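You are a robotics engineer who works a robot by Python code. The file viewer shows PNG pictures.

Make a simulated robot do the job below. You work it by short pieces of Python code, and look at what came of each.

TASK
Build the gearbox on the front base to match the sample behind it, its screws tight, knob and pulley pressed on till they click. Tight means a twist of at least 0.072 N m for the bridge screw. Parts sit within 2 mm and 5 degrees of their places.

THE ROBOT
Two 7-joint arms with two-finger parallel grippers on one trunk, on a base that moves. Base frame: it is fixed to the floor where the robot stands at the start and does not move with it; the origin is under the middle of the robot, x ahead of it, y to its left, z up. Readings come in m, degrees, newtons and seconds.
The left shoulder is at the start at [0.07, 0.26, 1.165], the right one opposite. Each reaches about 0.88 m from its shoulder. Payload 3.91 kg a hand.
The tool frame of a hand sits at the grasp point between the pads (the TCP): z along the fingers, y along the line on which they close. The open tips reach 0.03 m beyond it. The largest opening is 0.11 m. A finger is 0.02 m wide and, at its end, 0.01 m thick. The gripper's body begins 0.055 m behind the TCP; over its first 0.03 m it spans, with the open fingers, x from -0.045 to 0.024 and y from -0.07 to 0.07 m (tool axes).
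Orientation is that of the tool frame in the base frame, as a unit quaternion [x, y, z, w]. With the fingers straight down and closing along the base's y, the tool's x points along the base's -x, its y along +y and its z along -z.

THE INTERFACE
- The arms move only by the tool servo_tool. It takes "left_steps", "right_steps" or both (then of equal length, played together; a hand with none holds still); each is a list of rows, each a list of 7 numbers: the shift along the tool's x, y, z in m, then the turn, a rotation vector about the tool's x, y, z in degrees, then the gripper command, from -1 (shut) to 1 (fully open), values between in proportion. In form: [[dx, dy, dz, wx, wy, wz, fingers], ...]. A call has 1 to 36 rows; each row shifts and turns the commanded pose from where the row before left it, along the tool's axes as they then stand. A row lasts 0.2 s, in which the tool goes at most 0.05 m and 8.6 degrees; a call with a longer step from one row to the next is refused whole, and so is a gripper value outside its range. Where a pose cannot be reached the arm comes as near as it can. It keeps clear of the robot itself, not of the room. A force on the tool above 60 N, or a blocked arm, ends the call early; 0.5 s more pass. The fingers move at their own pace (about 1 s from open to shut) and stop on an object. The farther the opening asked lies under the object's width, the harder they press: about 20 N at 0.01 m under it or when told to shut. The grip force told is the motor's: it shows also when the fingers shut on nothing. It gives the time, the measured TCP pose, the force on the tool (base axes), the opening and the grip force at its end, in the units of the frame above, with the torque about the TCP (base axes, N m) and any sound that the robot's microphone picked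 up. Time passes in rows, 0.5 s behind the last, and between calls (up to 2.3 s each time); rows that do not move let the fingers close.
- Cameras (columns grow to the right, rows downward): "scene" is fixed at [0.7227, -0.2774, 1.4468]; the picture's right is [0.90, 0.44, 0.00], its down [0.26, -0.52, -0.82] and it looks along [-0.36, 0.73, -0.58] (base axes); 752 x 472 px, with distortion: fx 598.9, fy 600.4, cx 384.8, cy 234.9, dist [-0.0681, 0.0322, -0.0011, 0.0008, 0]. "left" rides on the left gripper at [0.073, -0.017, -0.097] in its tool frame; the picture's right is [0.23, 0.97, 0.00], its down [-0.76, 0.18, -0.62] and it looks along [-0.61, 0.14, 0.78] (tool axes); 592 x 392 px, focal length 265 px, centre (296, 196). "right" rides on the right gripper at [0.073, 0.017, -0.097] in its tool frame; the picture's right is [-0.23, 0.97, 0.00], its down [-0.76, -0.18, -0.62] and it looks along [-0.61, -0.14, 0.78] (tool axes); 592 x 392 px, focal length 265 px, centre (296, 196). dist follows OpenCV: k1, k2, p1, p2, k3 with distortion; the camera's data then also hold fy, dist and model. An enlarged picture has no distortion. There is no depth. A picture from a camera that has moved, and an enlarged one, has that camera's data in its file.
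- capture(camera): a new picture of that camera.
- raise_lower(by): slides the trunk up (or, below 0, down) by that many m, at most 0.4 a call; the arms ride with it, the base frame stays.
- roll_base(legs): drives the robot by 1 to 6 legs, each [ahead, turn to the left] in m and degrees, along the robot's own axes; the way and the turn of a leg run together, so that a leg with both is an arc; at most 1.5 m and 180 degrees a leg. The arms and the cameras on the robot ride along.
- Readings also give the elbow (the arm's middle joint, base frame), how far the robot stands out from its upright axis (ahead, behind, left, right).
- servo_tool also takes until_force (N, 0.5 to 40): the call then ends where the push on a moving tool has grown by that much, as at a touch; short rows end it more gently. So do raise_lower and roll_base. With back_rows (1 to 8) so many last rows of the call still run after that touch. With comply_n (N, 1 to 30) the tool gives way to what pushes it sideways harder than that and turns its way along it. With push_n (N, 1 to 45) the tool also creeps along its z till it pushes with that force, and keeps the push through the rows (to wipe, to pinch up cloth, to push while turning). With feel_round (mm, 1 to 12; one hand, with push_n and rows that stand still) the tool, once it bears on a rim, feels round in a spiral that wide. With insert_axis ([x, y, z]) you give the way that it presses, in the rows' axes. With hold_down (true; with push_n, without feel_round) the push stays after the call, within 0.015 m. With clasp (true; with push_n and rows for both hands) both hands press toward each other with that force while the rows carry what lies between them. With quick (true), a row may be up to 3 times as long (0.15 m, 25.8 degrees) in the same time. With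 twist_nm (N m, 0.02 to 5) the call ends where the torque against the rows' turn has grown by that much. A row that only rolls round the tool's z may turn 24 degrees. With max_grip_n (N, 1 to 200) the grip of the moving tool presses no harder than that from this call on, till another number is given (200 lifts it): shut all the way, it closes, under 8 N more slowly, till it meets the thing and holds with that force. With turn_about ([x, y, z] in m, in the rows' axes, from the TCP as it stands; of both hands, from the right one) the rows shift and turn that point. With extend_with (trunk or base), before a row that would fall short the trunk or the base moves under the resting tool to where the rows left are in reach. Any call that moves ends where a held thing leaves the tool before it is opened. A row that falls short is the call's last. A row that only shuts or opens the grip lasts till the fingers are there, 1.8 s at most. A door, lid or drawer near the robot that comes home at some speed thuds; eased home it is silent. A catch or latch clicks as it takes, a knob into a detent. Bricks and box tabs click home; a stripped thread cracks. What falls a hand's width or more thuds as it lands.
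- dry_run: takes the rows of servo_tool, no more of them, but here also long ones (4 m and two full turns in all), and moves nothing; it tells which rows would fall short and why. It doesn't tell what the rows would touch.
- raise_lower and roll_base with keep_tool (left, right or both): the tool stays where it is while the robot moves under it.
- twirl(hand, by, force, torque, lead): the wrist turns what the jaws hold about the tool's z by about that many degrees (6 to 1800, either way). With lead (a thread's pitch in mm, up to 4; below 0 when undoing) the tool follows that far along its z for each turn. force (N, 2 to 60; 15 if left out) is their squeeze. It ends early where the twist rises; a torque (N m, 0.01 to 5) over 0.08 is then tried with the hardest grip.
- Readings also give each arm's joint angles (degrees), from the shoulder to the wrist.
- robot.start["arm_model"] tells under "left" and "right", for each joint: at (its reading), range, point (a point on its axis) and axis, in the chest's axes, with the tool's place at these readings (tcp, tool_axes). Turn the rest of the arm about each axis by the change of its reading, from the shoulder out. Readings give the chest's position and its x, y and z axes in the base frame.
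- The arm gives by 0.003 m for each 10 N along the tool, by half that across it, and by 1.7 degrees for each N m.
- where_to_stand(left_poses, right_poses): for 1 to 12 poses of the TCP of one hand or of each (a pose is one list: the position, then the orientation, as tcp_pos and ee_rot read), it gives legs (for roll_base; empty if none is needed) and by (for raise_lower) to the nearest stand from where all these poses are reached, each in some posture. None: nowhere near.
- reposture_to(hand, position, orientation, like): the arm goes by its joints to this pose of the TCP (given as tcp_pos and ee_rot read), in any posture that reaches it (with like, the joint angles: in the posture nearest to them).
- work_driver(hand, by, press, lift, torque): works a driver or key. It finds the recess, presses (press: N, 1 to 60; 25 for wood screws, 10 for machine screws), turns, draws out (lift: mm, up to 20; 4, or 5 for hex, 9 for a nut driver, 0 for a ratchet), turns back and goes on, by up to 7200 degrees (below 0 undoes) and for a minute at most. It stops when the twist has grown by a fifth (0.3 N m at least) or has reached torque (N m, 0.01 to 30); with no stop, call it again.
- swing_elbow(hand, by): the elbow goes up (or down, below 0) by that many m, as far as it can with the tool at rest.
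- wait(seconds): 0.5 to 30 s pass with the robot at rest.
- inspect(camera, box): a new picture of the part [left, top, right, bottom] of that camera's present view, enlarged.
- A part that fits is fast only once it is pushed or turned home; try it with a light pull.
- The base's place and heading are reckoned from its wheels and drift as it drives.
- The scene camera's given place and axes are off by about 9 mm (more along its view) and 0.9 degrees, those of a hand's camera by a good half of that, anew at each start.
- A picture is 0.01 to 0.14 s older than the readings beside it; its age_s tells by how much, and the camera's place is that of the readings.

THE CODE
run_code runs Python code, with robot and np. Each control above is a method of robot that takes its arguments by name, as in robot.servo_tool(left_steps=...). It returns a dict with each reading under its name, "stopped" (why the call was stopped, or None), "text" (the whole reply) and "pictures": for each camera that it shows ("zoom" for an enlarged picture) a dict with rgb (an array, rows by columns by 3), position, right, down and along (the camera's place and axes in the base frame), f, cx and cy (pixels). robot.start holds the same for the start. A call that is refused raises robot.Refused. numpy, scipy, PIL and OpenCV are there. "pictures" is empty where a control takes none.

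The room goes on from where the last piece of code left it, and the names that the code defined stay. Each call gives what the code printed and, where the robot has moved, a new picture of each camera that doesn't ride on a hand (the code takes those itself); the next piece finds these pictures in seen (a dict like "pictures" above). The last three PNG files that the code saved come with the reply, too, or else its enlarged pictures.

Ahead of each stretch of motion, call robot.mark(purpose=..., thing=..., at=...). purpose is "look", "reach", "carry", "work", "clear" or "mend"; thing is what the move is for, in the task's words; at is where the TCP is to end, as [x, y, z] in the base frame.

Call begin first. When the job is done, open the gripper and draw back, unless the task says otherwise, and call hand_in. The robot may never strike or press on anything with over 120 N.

Request:
begin()

```text
The code runs in /workdir/runs/start0.
time: 0.0
left_tcp_pos: [0.3822, 0.505, 1.1428]
left_ee_rot: [0.0, 1.0, -0.001, 0.0]
left_contact_force: [-0.9, -0.4, -0.6]
left_ft_torque: [0.02, 0.0, 0.03]
left_gripper_width: 0.1101
left_grip_force: 0.0
left_joint angles: [-6.9, 133.3, 11.0, 110.5, -73.3, 40.1, 123.7]
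left_elbow: [0.1349, 0.5291, 1.4223]
right_tcp_pos: [0.3134, 0.0476, 1.1597]
right_ee_rot: [0.0, 1.0, 0.0, 0.0]
right_contact_force: [-1.1, -0.6, 0.1]
right_ft_torque: [0.0, 0.02, -0.03]
right_gripper_width: 0.1098
right_grip_force: 0.2
right_joint angles: [129.4, -5.2, -76.5, 108.7, -83.6, 39.6, -149.0]
right_elbow: [0.3541, -0.1966, 1.4082]
trunk travel left (down, up): [-0.675, 0.265]
robot x, y, heading: [0.0015, 0.0003, -0.0]
stands out: [0.438, 0.284, 0.614, 0.323]
chest position: [-0.0016, 0.0011, 1.1664]
chest axes: [[1.0, 0.0, -0.0001], [0.0, 1.0, -0.0002], [0.0001, 0.0002, 1.0]]
at 0 s; pictures: scene
```

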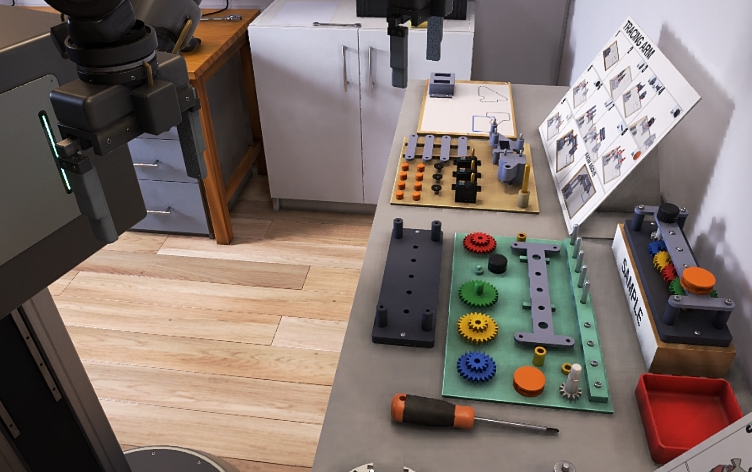

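```python
import numpy as np, cv2
from PIL import Image
print(robot.start.keys())
print(robot.start['arm_model'])
p=robot.start['pictures']['scene']
print({k:v for k,v in p.items() if k!='rgb'})
def save(p,name,scale=1):
    im=Image.fromarray(p['rgb'])
    if scale!=1: im=im.resize((int(im.width*scale),int(im.height*scale)),Image.LANCZOS)
    im.save(name)
for i,b in enumerate([[360,200,620,440],[595,180,752,380],[440,220,620,420]]):
    r=robot.inspect(camera='scene',box=b)
    z=r['pictures']['zoom']; print(z['rgb'].shape,{k:v for k,v in z.items() if k!='rgb'})
    save(z,f'z{i}.png')
```

```text
dict_keys(['stopped', 'text', 'time', 'left_tcp_pos', 'left_ee_rot', 'left_contact_force', 'left_ft_torque', 'left_gripper_width', 'left_grip_force', 'left_joint angles', 'left_elbow', 'right_tcp_pos', 'right_ee_rot', 'right_contact_force', 'right_ft_torque', 'right_gripper_width', 'right_grip_force', 'right_joint angles', 'right_elbow', 'trunk travel left (down, up)', 'robot x, y, heading', 'stands out', 'chest position', 'chest axes', 'pictures', 'arm_model'])
{'left': {'at': [-6.88, 133.27, 11.03, 110.55, -73.33, 40.13, 123.75], 'range': [[-66.0, 170.0], [-23.0, 147.0], [-147.0, 147.0], [2.0, 144.0], [-84.0, 84.0], [-115.0, 115.0], [-172.0, 172.0]], 'point': [[0.0699, 0.1875, 0.0001], [0.0699, 0.2599, 0.0001], [0.0792, 0.3425, 0.0774], [0.1316, 0.5312, 0.2584], [0.3535, 0.4632, 0.2275], [0.3813, 0.5047, 0.1682], [0.3813, 0.5047, 0.1132]], 'axis': [[0.0, -1.0, -0.0002], [0.9928, 0.0, -0.1196], [-0.082, -0.7279, -0.6807], [0.1045, 0.673, -0.7322], [-0.4246, -0.6356, -0.6448], [-0.8315, 0.5555, 0.0], [-0.0002, -0.0002, 1.0]], 'slides': [False, False, False, False, False, False, False], 'tcp': [0.3813, 0.5048, -0.0218], 'tool_axes': [[-1.0, 0.0, -0.0002], [0.0, 1.0, 0.0002],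 [0.0002, 0.0002, -1.0]]}, 'right': {'at': [129.36, -5.22, -76.54, 108.7, -83.65, 39.63, -148.99], 'range': [[-66.0, 170.0], [-23.0, 147.0], [-147.0, 147.0], [2.0, 144.0], [-84.0, 84.0], [-115.0, 115.0], [-172.0, 172.0]], 'point': [[0.0699, -0.1881, 0.0], [0.0699, -0.2604, 0.0], [0.1573, -0.2501, 0.0717], [0.3545, -0.196, 0.2429], [0.2702, 0.0224, 0.2429], [0.3126, 0.0479, 0.1832], [0.3126, 0.0479, 0.1282]], 'axis': [[0.0, -1.0, -0.0002], [0.6343, 0.0002, -0.7731], [0.7699, 0.0908, 0.6316], [-0.6005, -0.232, 0.7653], [0.66, 0.3966, 0.6381], [-0.5152, 0.8571, 0.0002], [0.0001, 0.0003, -1.0]], 'slides': [False, False, False, False, False, False, False], 'tcp': [0.3126, 0.0479, -0.0068], 'tool_axes': [[-1.0, 0.0, -0.0001], [0.0, 1.0, 0.0003], [0.0001, 0.0003, -1.0]]}}
{'position': array([ 0.7227, -0.2774,  1.4468]), 'right': array([0.8956, 0.4448, 0.    ]), 'down': array([ 0.2565, -0.5164, -0.8171]), 'along': array([-0.3635,  0.7318, -0.5765]), 'f': 598.9, 'cx': 384.8, 'cy': 234.9, 'fy': 600.4, 'dist': array([-0.0681,  0.0322, -0.0011,  0.0008,  0.    ]), 'model': 'radial', 'age_s': 0.02}
(472, 752, 3) {'position': array([ 0.7227, -0.2774,  1.4468]), 'right': array([0.8956, 0.4448, 0.    ]), 'down': array([ 0.2565, -0.5164, -0.8171]), 'along': array([-0.3635,  0.7318, -0.5765]), 'f': 1160.8, 'cx': 168.5, 'cy': 67.8, 'age_s': 0.02}
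(472, 752, 3) {'position': array([ 0.7227, -0.2774,  1.4468]), 'right': array([0.8956, 0.4448, 0.    ]), 'down': array([ 0.2565, -0.5164, -0.8171]), 'along': array([-0.3635,  0.7318, -0.5765]), 'f': 1382.7, 'cx': -171.0, 'cy': 128.4, 'age_s': 0.02}
(472, 752, 3) {'position': array([ 0.7227, -0.2774,  1.4468]), 'right': array([0.8956, 0.4448, 0.    ]), 'down': array([ 0.2565, -0.5164, -0.8171]), 'along': array([-0.3635,  0.7318, -0.5765]), 'f': 1394.2, 'cx': 33.8, 'cy': 34.6, 'age_s': 0.02}
at 0 s; pictures: z0.png, z1.png, z2.png
```

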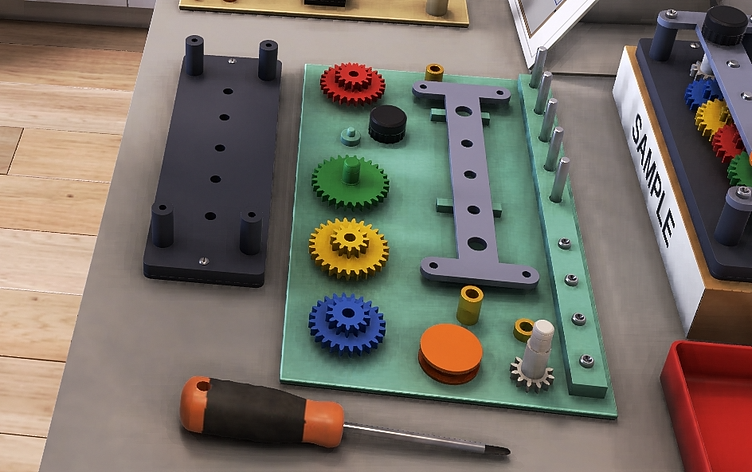

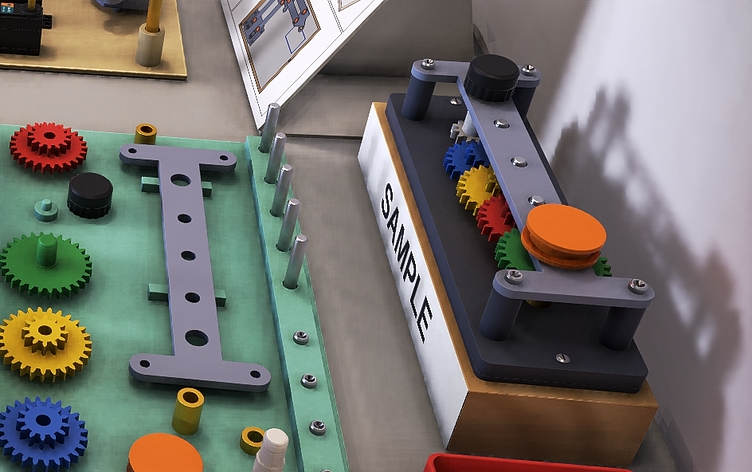

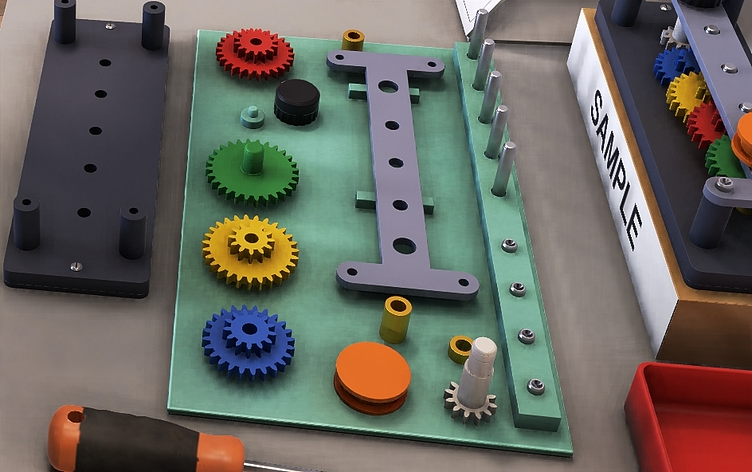

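```python
Z={}
def zoom(cam,box,name=None,scale=1):
    r=robot.inspect(camera=cam,box=[int(v) for v in box])
    z=r['pictures']['zoom']
    if name: save(z,name+'.png',scale); Z[name]=z
    return z
zoom('scene',[620,195,745,274],'s1',1.6)
zoom('scene',[620,235,745,314],'s2',1.6)
zoom('scene',[627,275,752,354],'s3',1.6)
```

```text
at 0 s; pictures: s1.png, s2.png, s3.png
```

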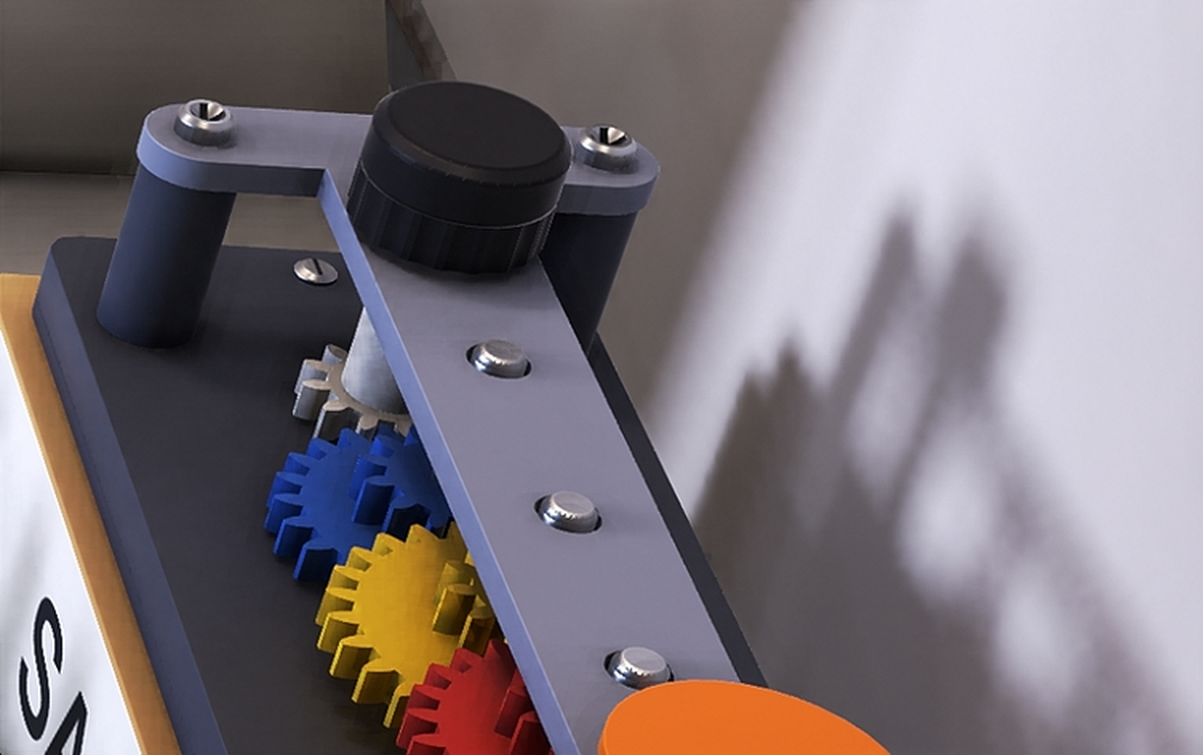

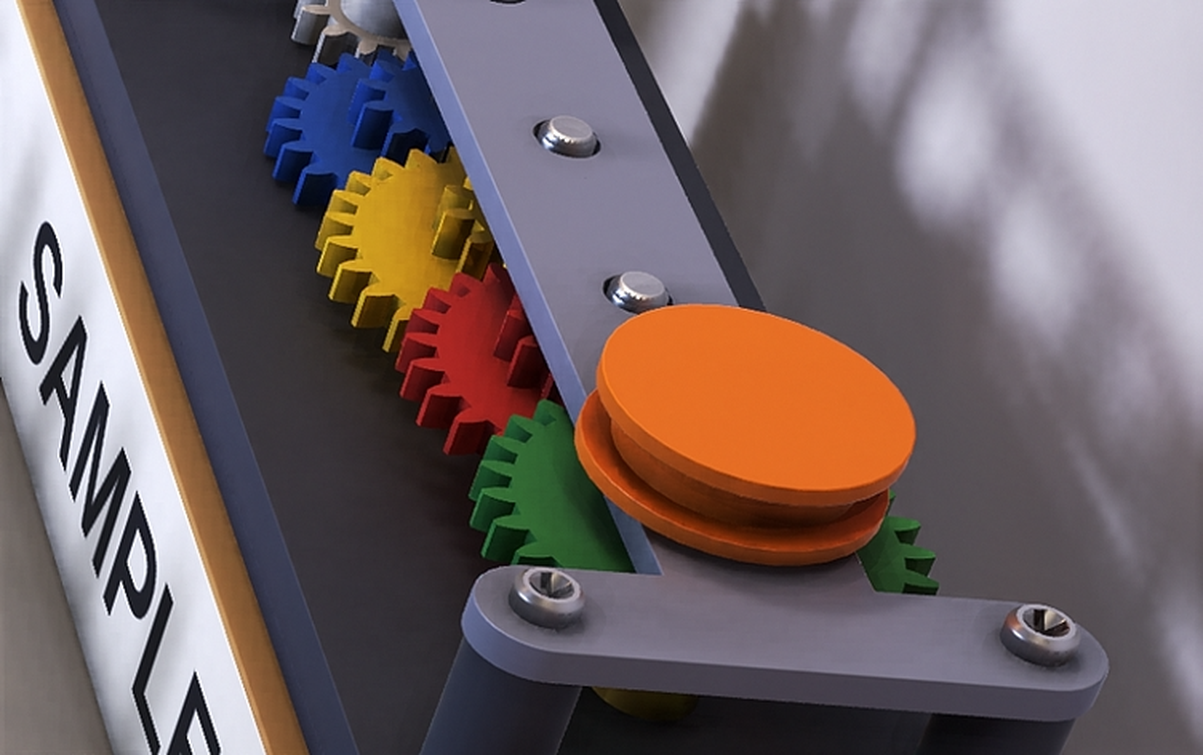

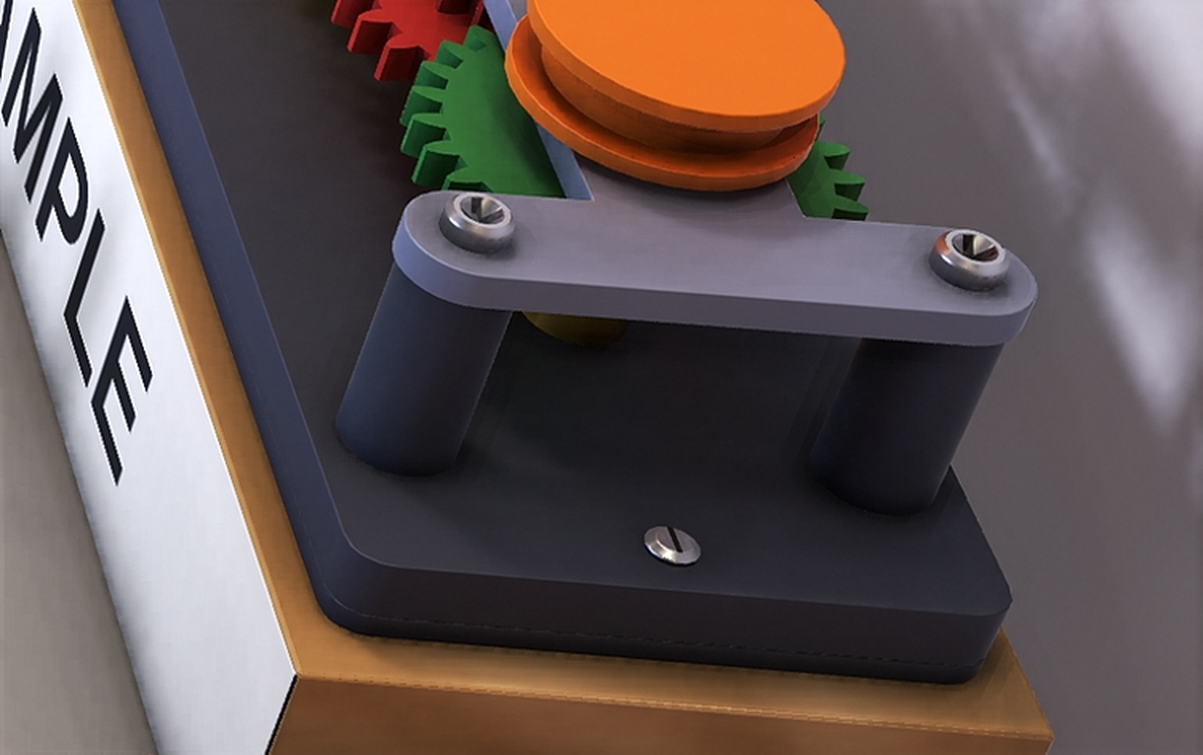

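```python
for c in ['left','right']:
    r=robot.capture(camera=c); p=r['pictures'][c]; save(p,c+'0.png',2); Z[c+'0']=p
    print({k:v for k,v in p.items() if k!='rgb'})
zoom('scene',[490,335,615,414],'s4',1.6)
```

```text
{'position': array([0.3094, 0.4867, 1.2391]), 'right': array([-0.2273,  0.9738, -0.001 ]), 'down': array([0.7627, 0.1787, 0.6216]), 'along': array([ 0.6055,  0.1406, -0.7834]), 'f': 265.3, 'cx': 296.0, 'cy': 196.0, 'age_s': 0.016}
{'position': array([0.2397, 0.0644, 1.2553]), 'right': array([ 2.273e-01,  9.738e-01, -6.000e-04]), 'down': array([ 0.7621, -0.1775,  0.6226]), 'along': array([ 0.6062, -0.1421, -0.7825]), 'f': 265.3, 'cx': 296.0, 'cy': 196.0, 'age_s': 0.028}
at 0 s; pictures: left0.png, right0.png, s4.png
```

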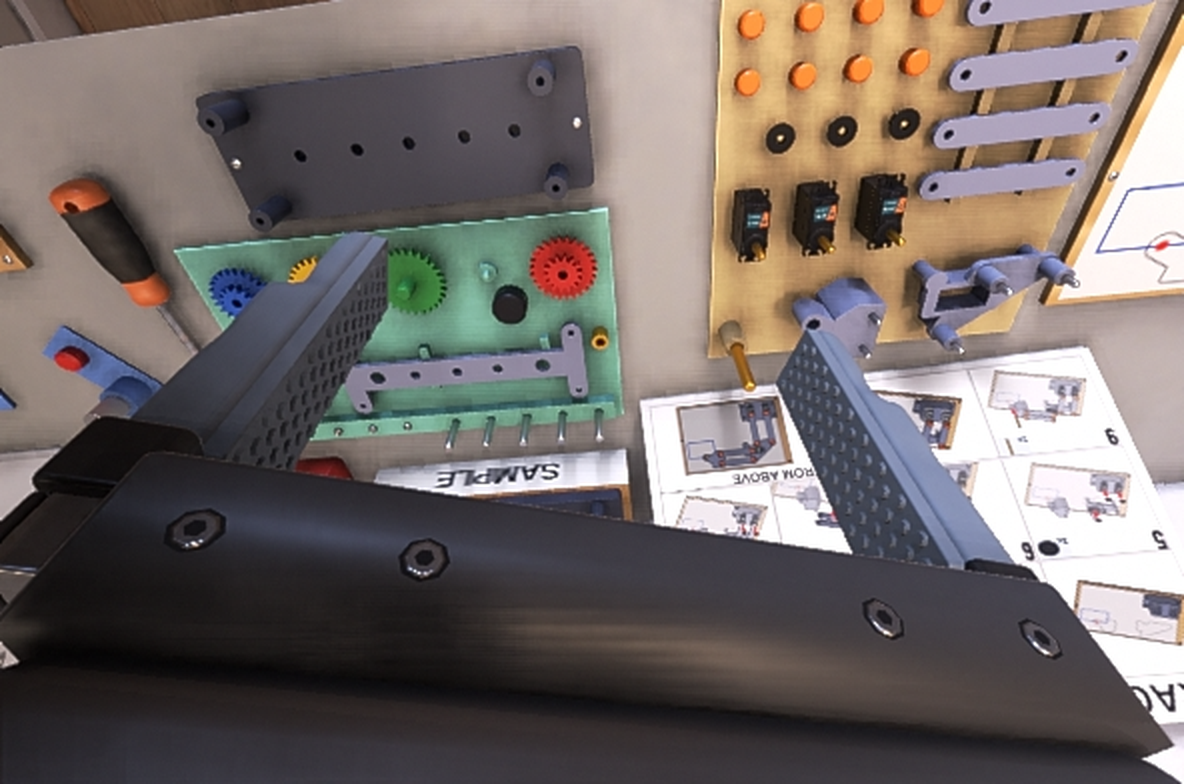

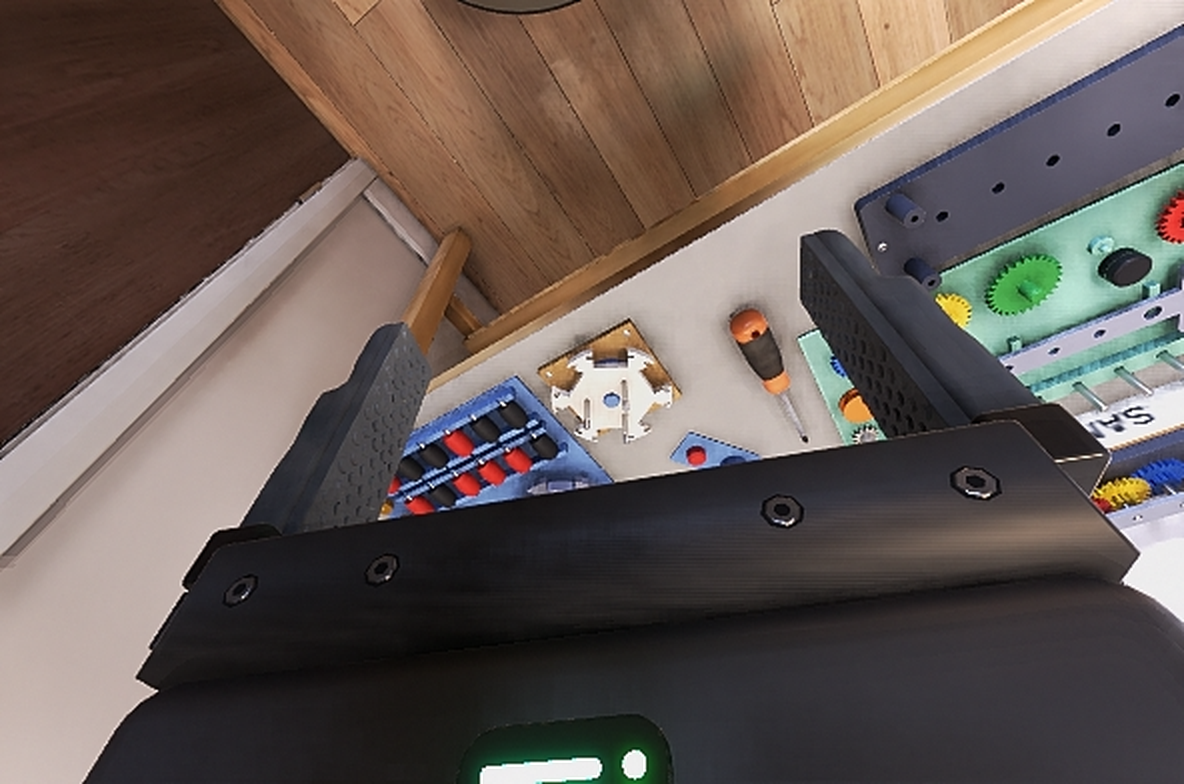

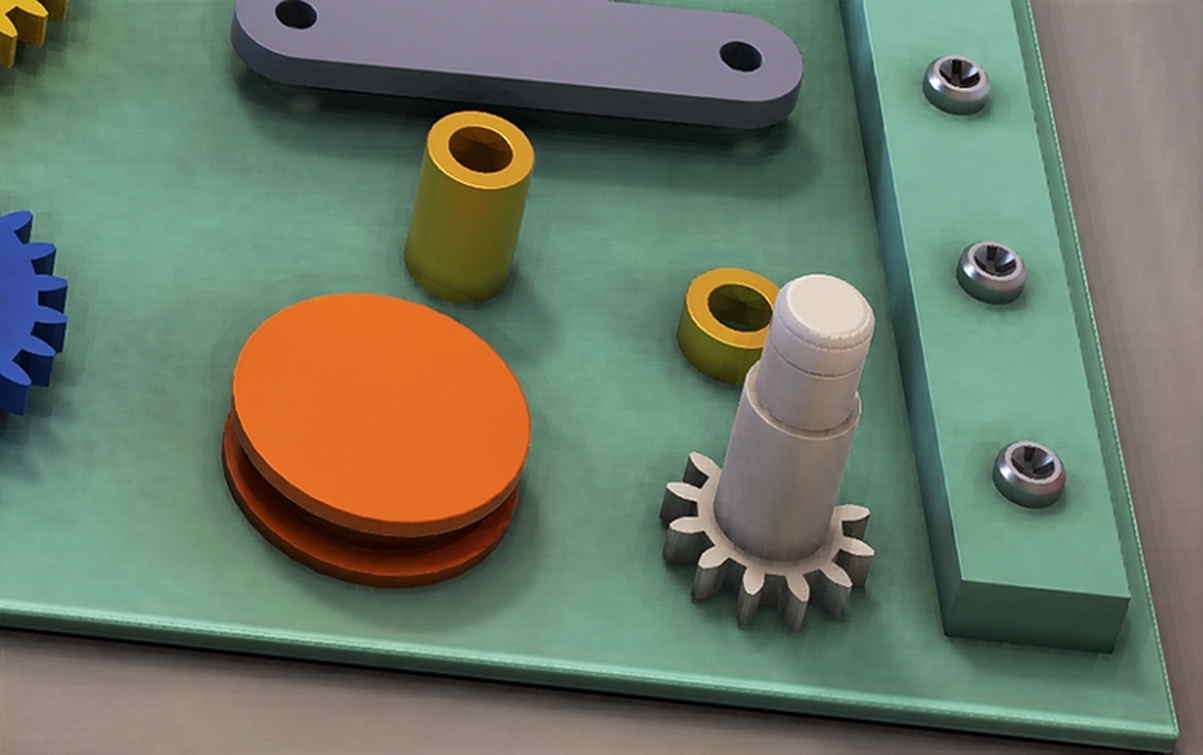

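```python
zoom('scene',[445,222,570,301],'s5',1.6)
zoom('scene',[440,305,565,384],'s6',1.6)
zoom('scene',[500,215,625,294],'s7',1.6)
```

```text
at 0 s; pictures: s5.png, s6.png, s7.png
```

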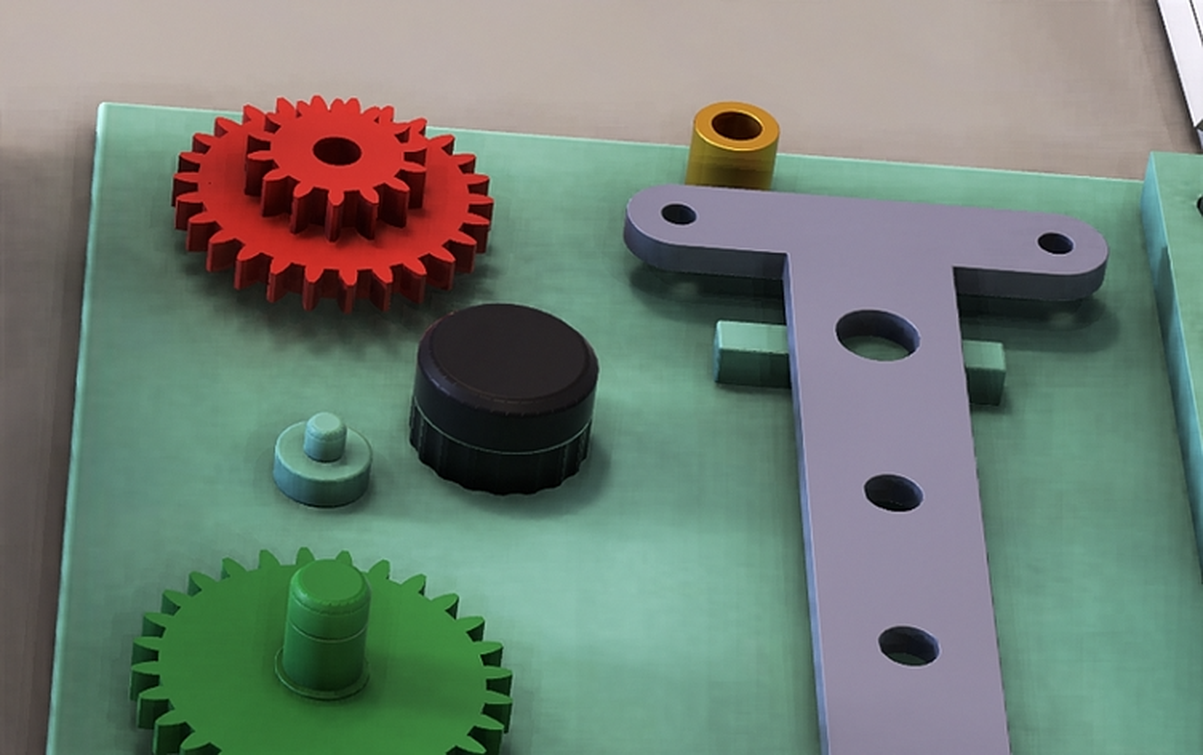

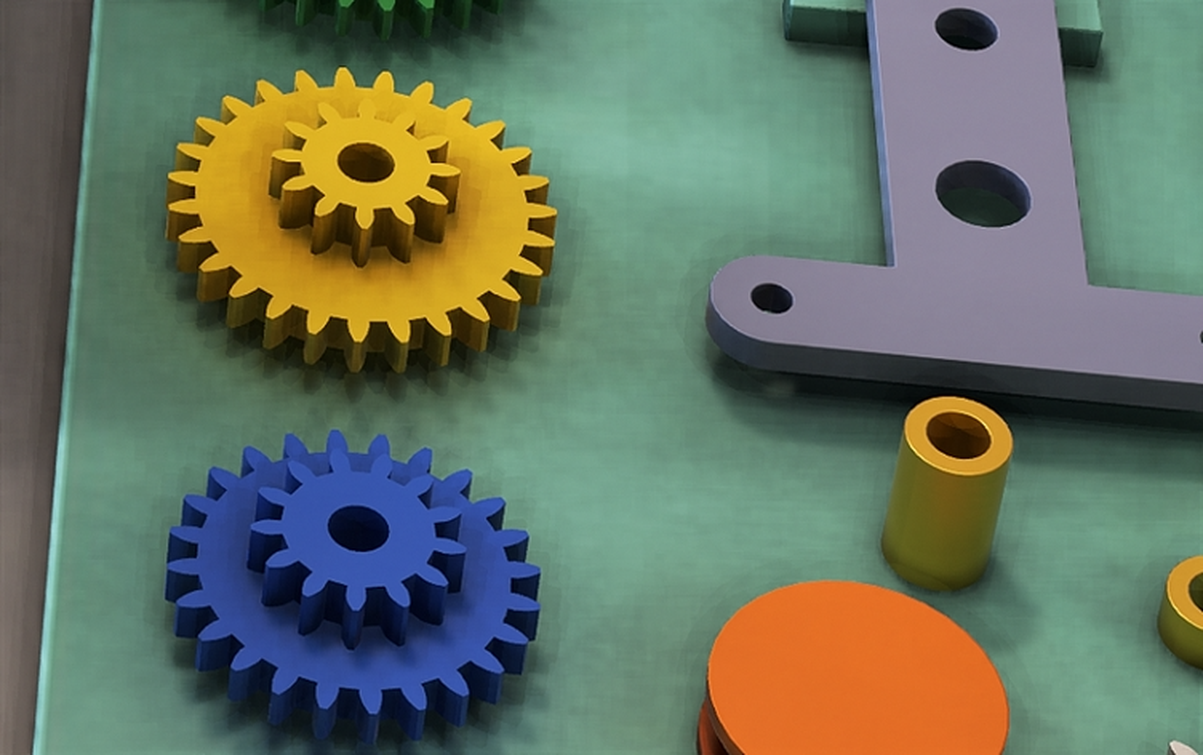

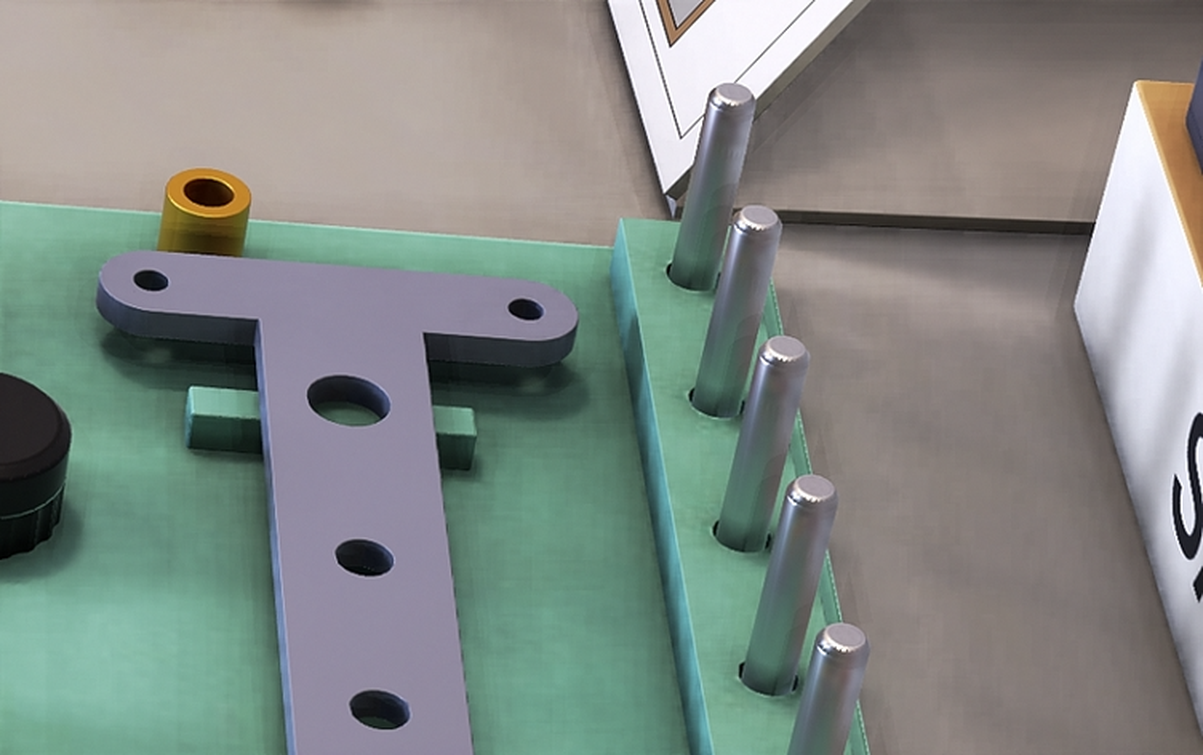

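```python
zoom('scene',[355,210,480,289],'s8',1.6)
zoom('scene',[350,275,475,354],'s9',1.6)
zoom('scene',[380,370,570,460],'s10',1.6)
```

```text
at 0 s; pictures: s8.png, s9.png, s10.png
```

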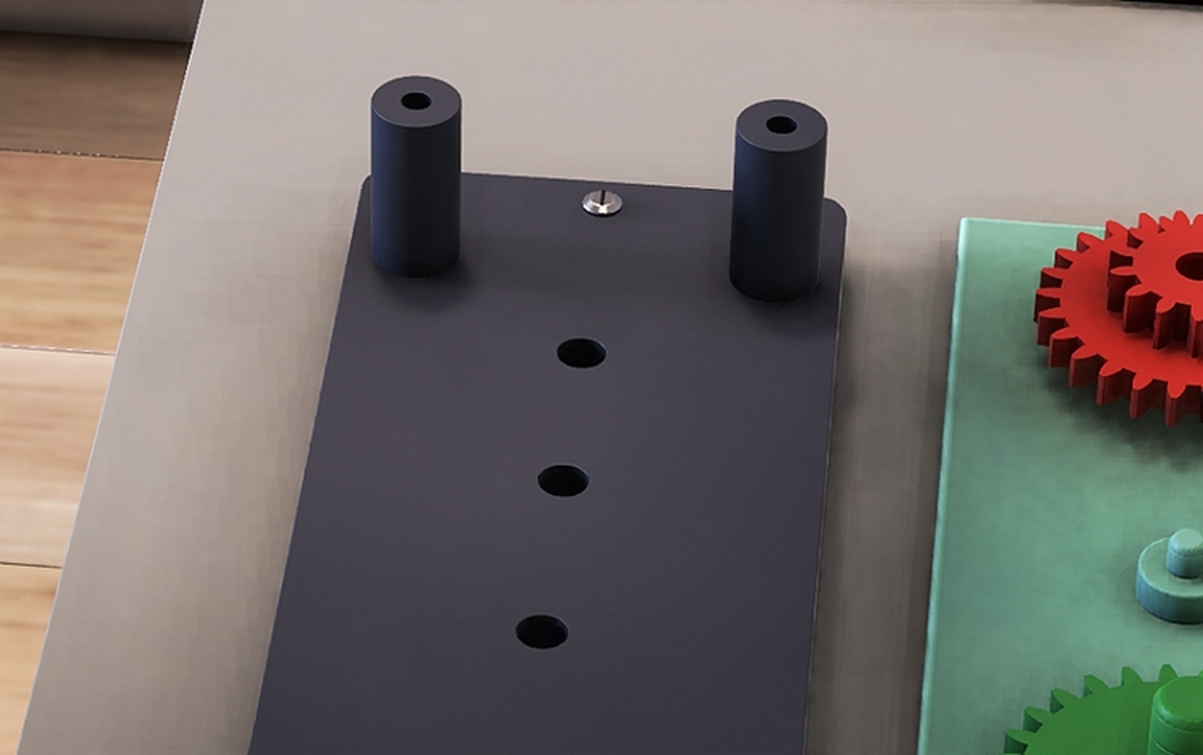

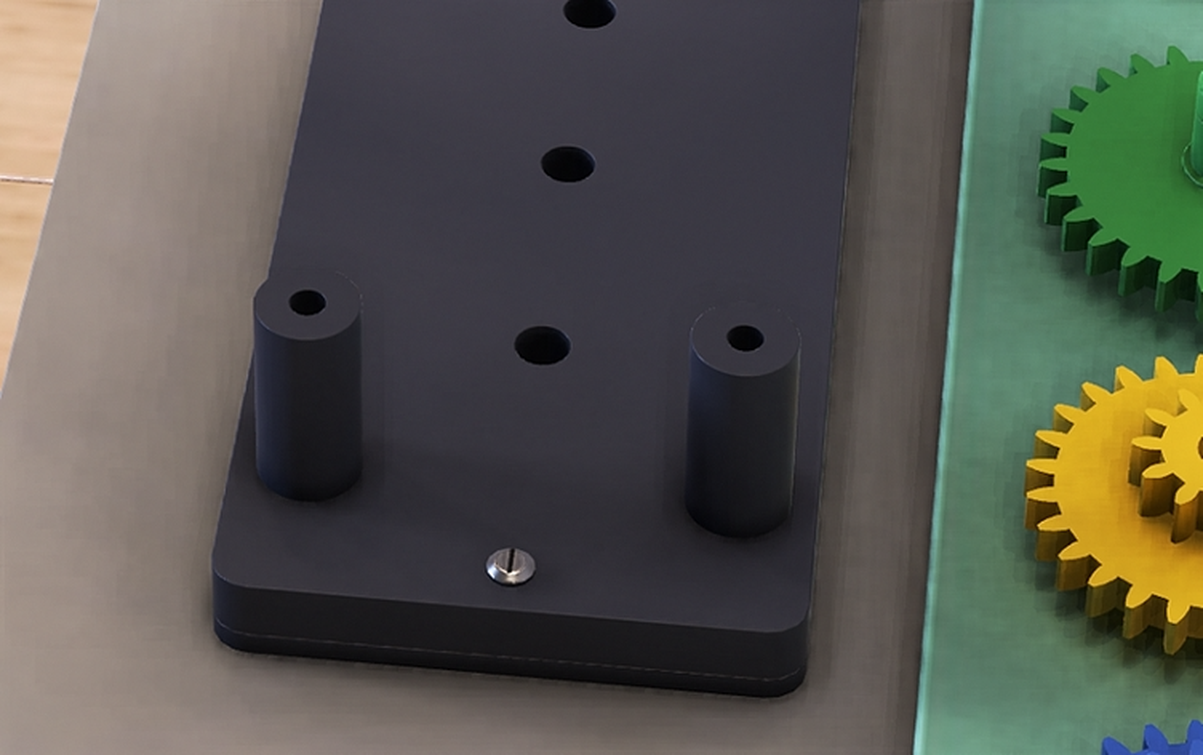

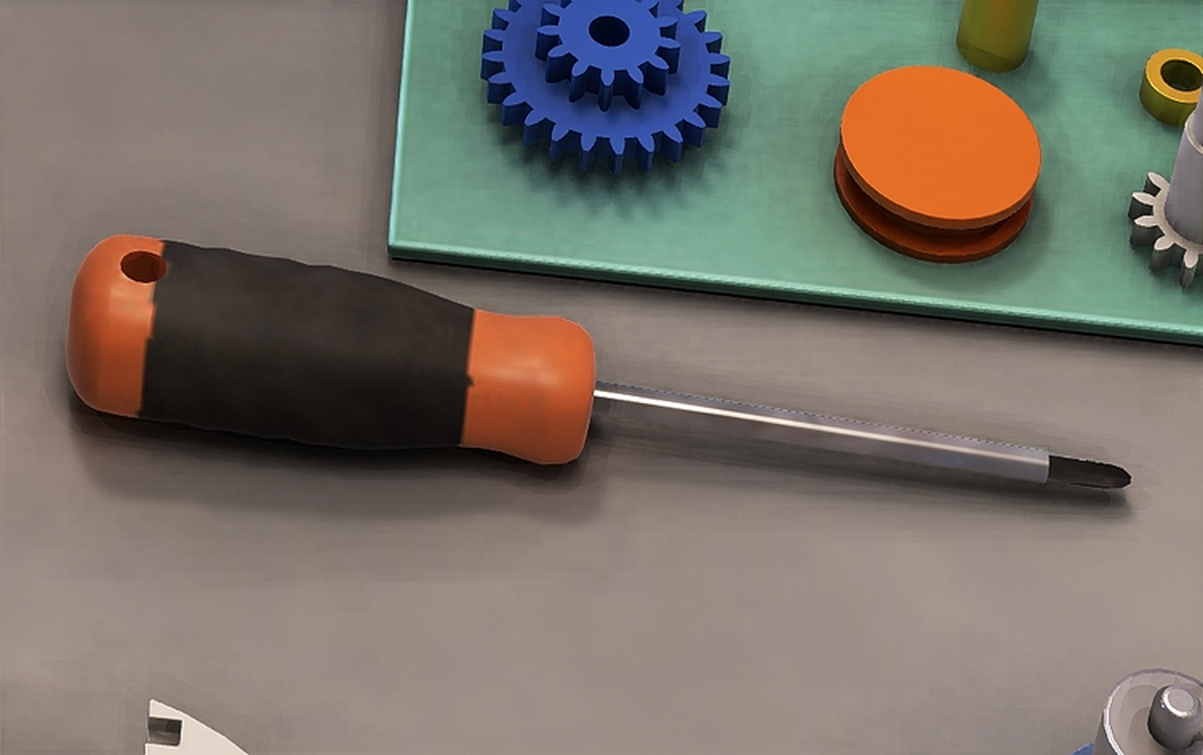

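```python
zoom('left',[90,10,310,130],'l1',1.6)
zoom('left',[165,95,325,235],'l2',1.6)
zoom('right',[420,10,592,270],'r1',1.6)
```

```text
at 0 s; pictures: l1.png, l2.png, r1.png
```

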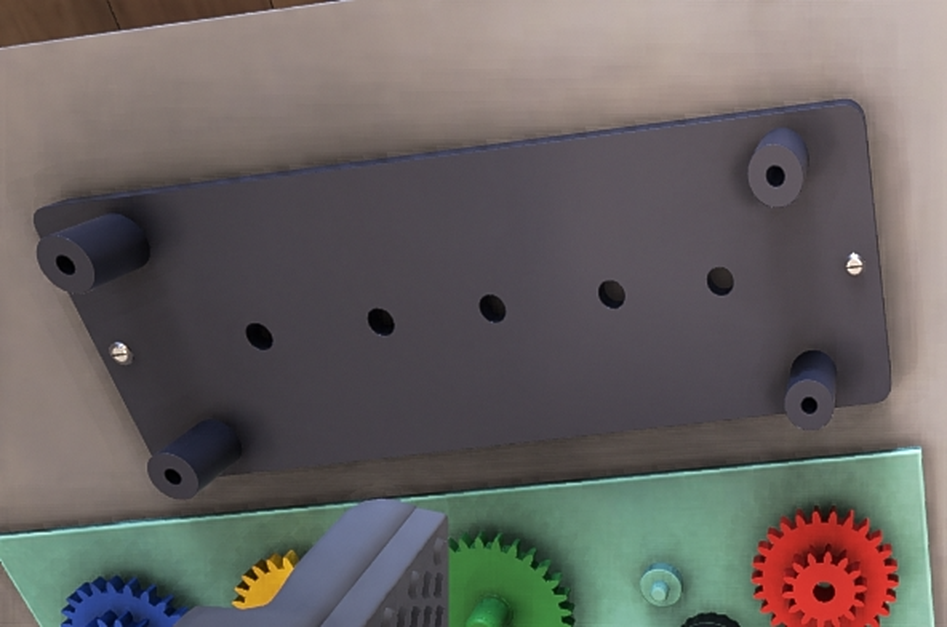

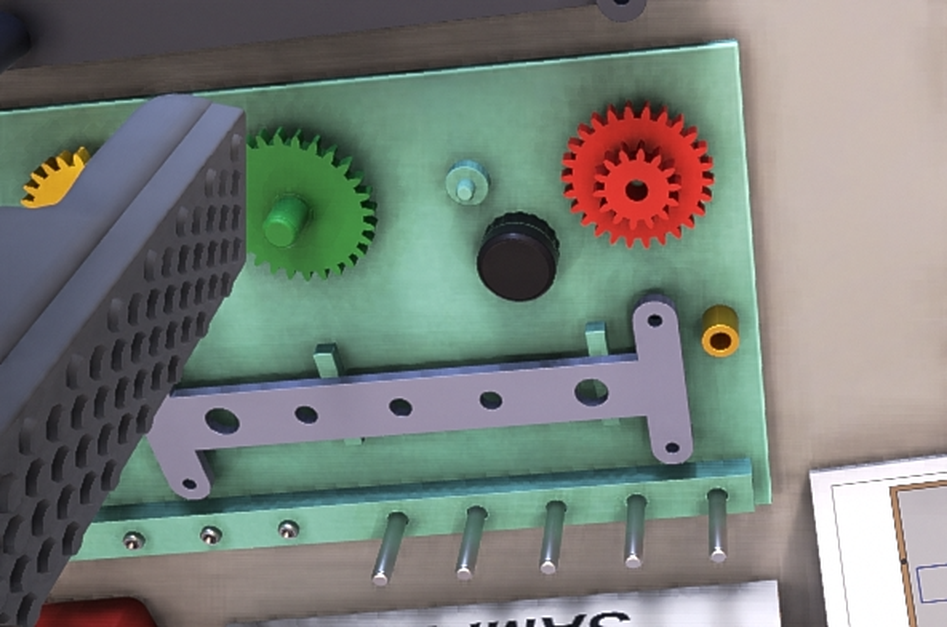

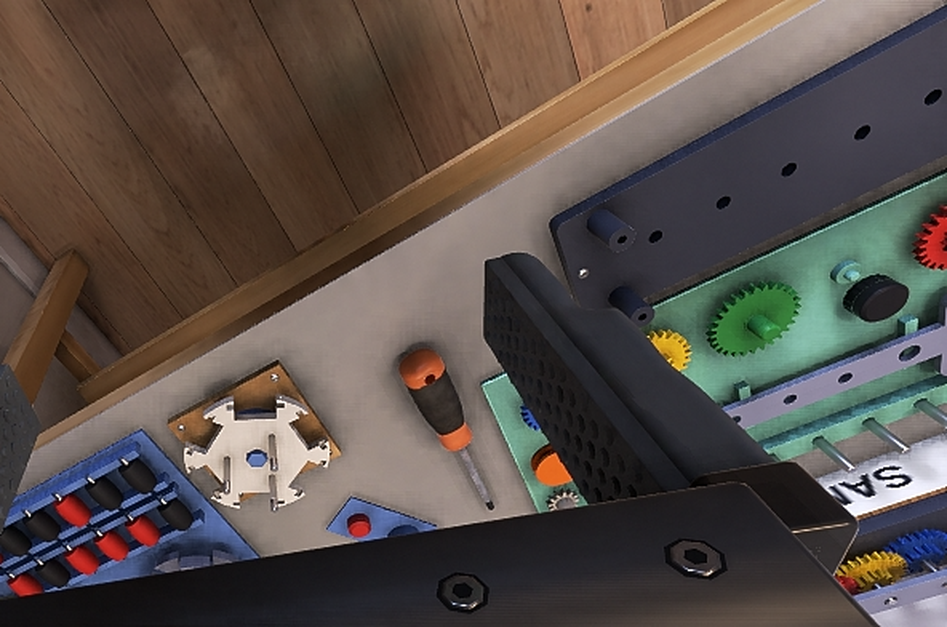

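```python
def ray(p,u,v,s=1.6):
    u=u/s; v=v/s
    d=np.array(p['along'])+np.array(p['right'])*(u-p['cx'])/p['f']+np.array(p['down'])*(v-p['cy'])/p.get('fy',p['f'])
    return np.array(p['position']),d/np.linalg.norm(d)
def tri(obs):
    A=np.zeros((3,3));b=np.zeros(3);R=[]
    for n,u,v in obs:
        o,d=ray(Z[n],u,v);M=np.eye(3)-np.outer(d,d);A+=M;b+=M@o;R.append((o,M))
    X=np.linalg.solve(A,b)
    return X,[round(1000*np.linalg.norm(M@(X-o)),1) for o,M in R]
def onz(n,u,v,z):
    o,d=ray(Z[n],u,v); return o+d*(z-o[2])/d[2]
np.set_printoptions(precision=4,suppress=True,linewidth=150)
OBS={'H0':[('s8',581,353),('l1',720,281),('r1',933,97)],
'H1':[('s8',563,481),('l1',611,294),('r1',862,132)],
'H2':[('s8',542,632),('l1',492,307),('r1',789,169)],
'H3':[('s9',568,164),('l1',381,321),('r1',724,202)],
'H4':[('s9',542,345),('l1',259,336),('r1',656,236)],
'PLf':[('s8',416,101),('l1',775,176)],'PLb':[('s8',781,125),('l1',809,405)],
'PRf':[('s9',307,302),('l1',65,264),('r1',622,239)],'PRb':[('s9',745,338),('l1',173,476),('r1',643,316)],
'red':[('s5',337,151),('l2',637,190)],
'knob':[('s5',507,353),('l2',517,263)],
'green':[('s5',329,581),('l2',280,229),('r1',772,333)],
'spM':[('s5',736,125),('l2',720,340)],
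'bLf':[('s5',678,213),('l2',655,320)],'bLb':[('s5',1055,243),('l2',672,447)],
'b0':[('s5',878,335),('l2',591,392)],'b1':[('s5',893,493),('l2',490,400)],'b2':[('s5',908,646),('l2',400,407)],
'b3':[('s6',966,29),('l2',306,414)],'b4':[('s6',983,193),('l2',222,421)],'bRb':[('s4',740,56),('l2',189,484)],
'a0':[('s7',732,93),('l2',718,556)],'a1':[('s7',758,216),('l2',633,562)],'a2':[('s7',785,347),('l2',548,568)],'a3':[('s7',813,486),('l2',464,574)],'a4':[('s7',843,636),('l2',379,579)],
'sc1':[('s4',957,74),('l2',210,537)],'sc2':[('s4',993,260),('l2',133,542)],
}
for k,o in OBS.items(): print(k,*tri(o))
```

```text
H0 [0.406  0.4549 0.8449] [np.float64(15.2), np.float64(1.6), np.float64(14.1)]
H1 [0.4176 0.4214 0.8445] [np.float64(14.8), np.float64(1.4), np.float64(13.8)]
H2 [0.4305 0.3844 0.8443] [np.float64(14.2), np.float64(1.6), np.float64(13.1)]
H3 [0.4428 0.3493 0.8441] [np.float64(13.4), np.float64(1.3), np.float64(12.5)]
H4 [0.4564 0.3102 0.8439] [np.float64(12.8), np.float64(1.1), np.float64(12.0)]
PLf [0.3695 0.4714 0.8911] [np.float64(5.5), np.float64(5.5)]
PLb [0.428  0.4922 0.8896] [np.float64(7.1), np.float64(7.1)]
PRf [0.4364 0.2716 0.8764] [np.float64(11.9), np.float64(0.8), np.float64(11.6)]
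PRb [0.4961 0.293  0.8753] [np.float64(12.9), np.float64(1.2), np.float64(12.0)]
red [0.4988 0.5105 0.8684] [np.float64(8.7), np.float64(8.7)]
knob [0.5407 0.4745 0.8626] [np.float64(9.6), np.float64(9.6)]
green [0.5377 0.3892 0.8652] [np.float64(15.4), np.float64(3.0), np.float64(12.9)]
spM [0.5571 0.5546 0.8622] [np.float64(10.3), np.float64(10.3)]
bLf [0.5548 0.5285 0.8599] [np.float64(9.7), np.float64(9.7)]
bLb [0.6154 0.5485 0.8585] [np.float64(10.7), np.float64(10.7)]
b0 [0.5947 0.5108 0.8585] [np.float64(10.0), np.float64(10.0)]
b1 [0.6079 0.4718 0.8577] [np.float64(9.5), np.float64(9.5)]
b2 [0.6198 0.4367 0.8568] [np.float64(9.1), np.float64(9.1)]
b3 [0.6323 0.3996 0.856 ] [np.float64(8.8), np.float64(8.8)]
b4 [0.6438 0.3661 0.8554] [np.float64(8.4), np.float64(8.4)]
bRb [0.6824 0.3515 0.8548] [np.float64(8.5), np.float64(8.5)]
a0 [0.639  0.5737 0.8943] [np.float64(11.2), np.float64(11.2)]
a1 [0.6504 0.5406 0.8936] [np.float64(10.9), np.float64(10.9)]
a2 [0.6618 0.5072 0.893 ] [np.float64(10.5), np.float64(10.5)]
a3 [0.6731 0.4738 0.8925] [np.float64(10.1), np.float64(10.1)]
a4 [0.6844 0.4397 0.8919] [np.float64(9.9), np.float64(9.9)]
sc1 [0.7115 0.3599 0.8559] [np.float64(9.0), np.float64(9.0)]
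sc2 [0.7229 0.3263 0.8552] [np.float64(8.8), np.float64(8.8)]
at 0 s; pictures: none, as the robot has not moved
```

```python
zoom('scene',[350,20,475,99],'sf1',1.6)
zoom('scene',[60,130,250,250],'sf2',1.6)
zoom('left',[140,105,238,170],'lf1',1.6)
```

```text
at 0 s; pictures: sf1.png, sf2.png, lf1.png
```

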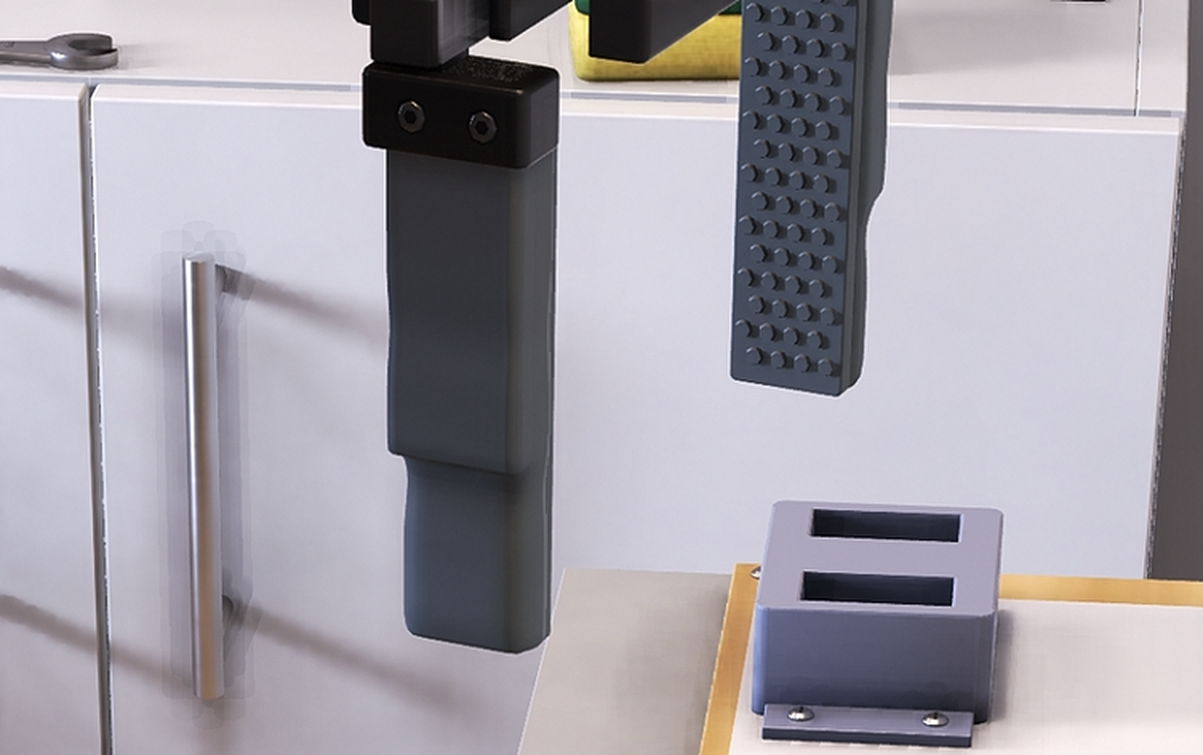

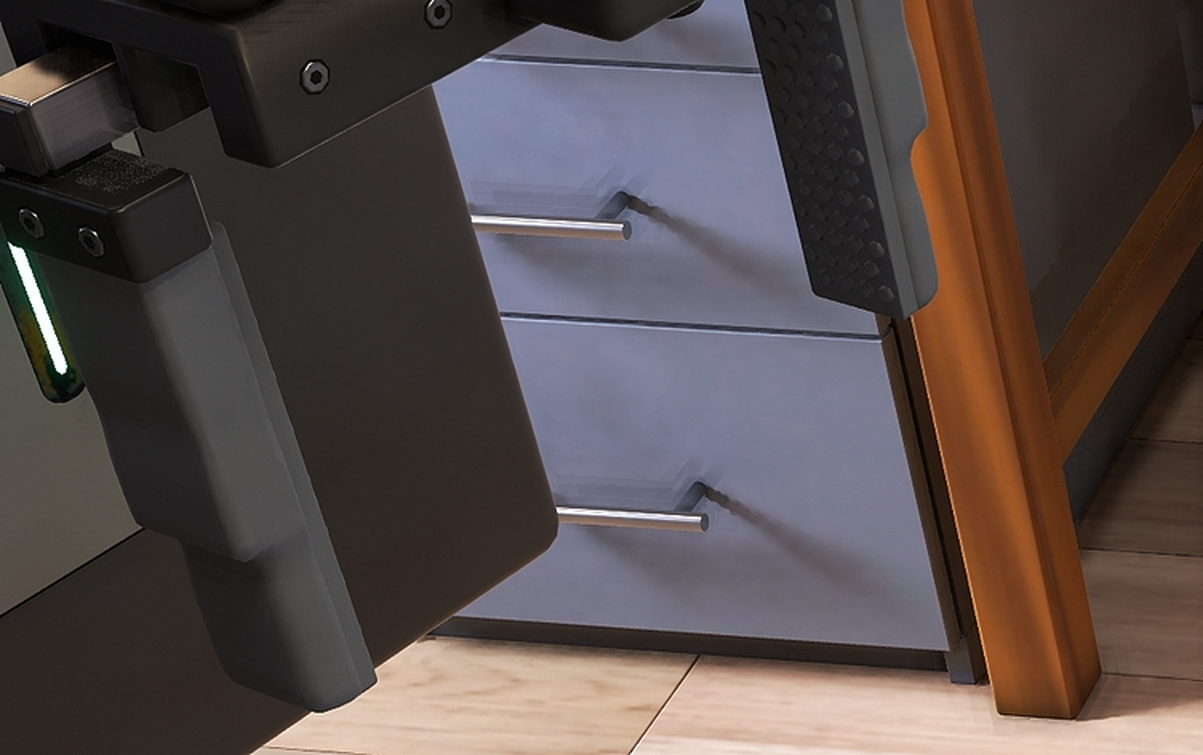

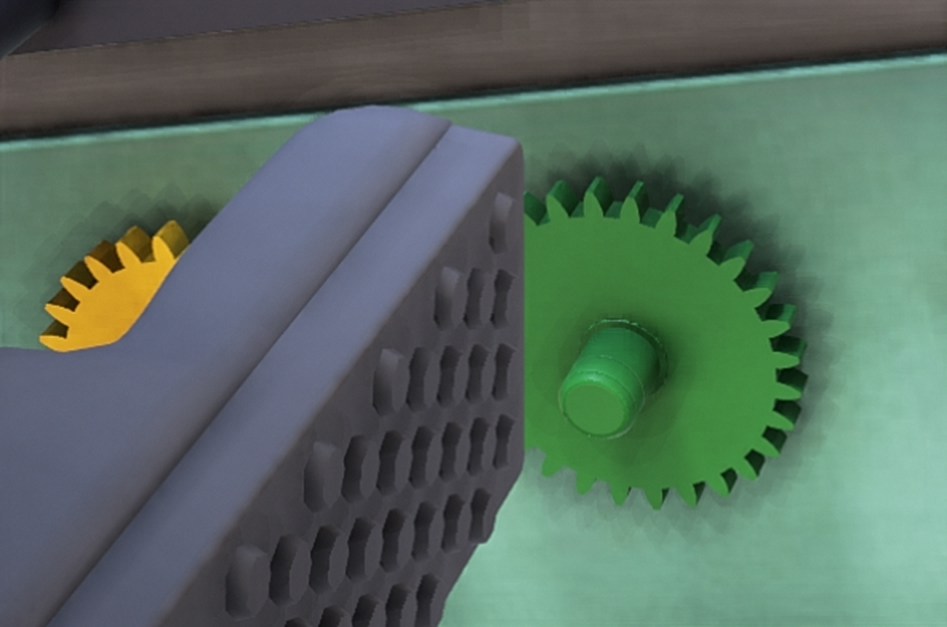

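```python
zoom('left',[365,150,463,215],'lf2',1.6)
zoom('right',[150,150,248,215],'rf1',1.6)
zoom('right',[375,105,473,170],'rf2',1.6)
```

```text
at 0 s; pictures: lf2.png, rf1.png, rf2.png
```

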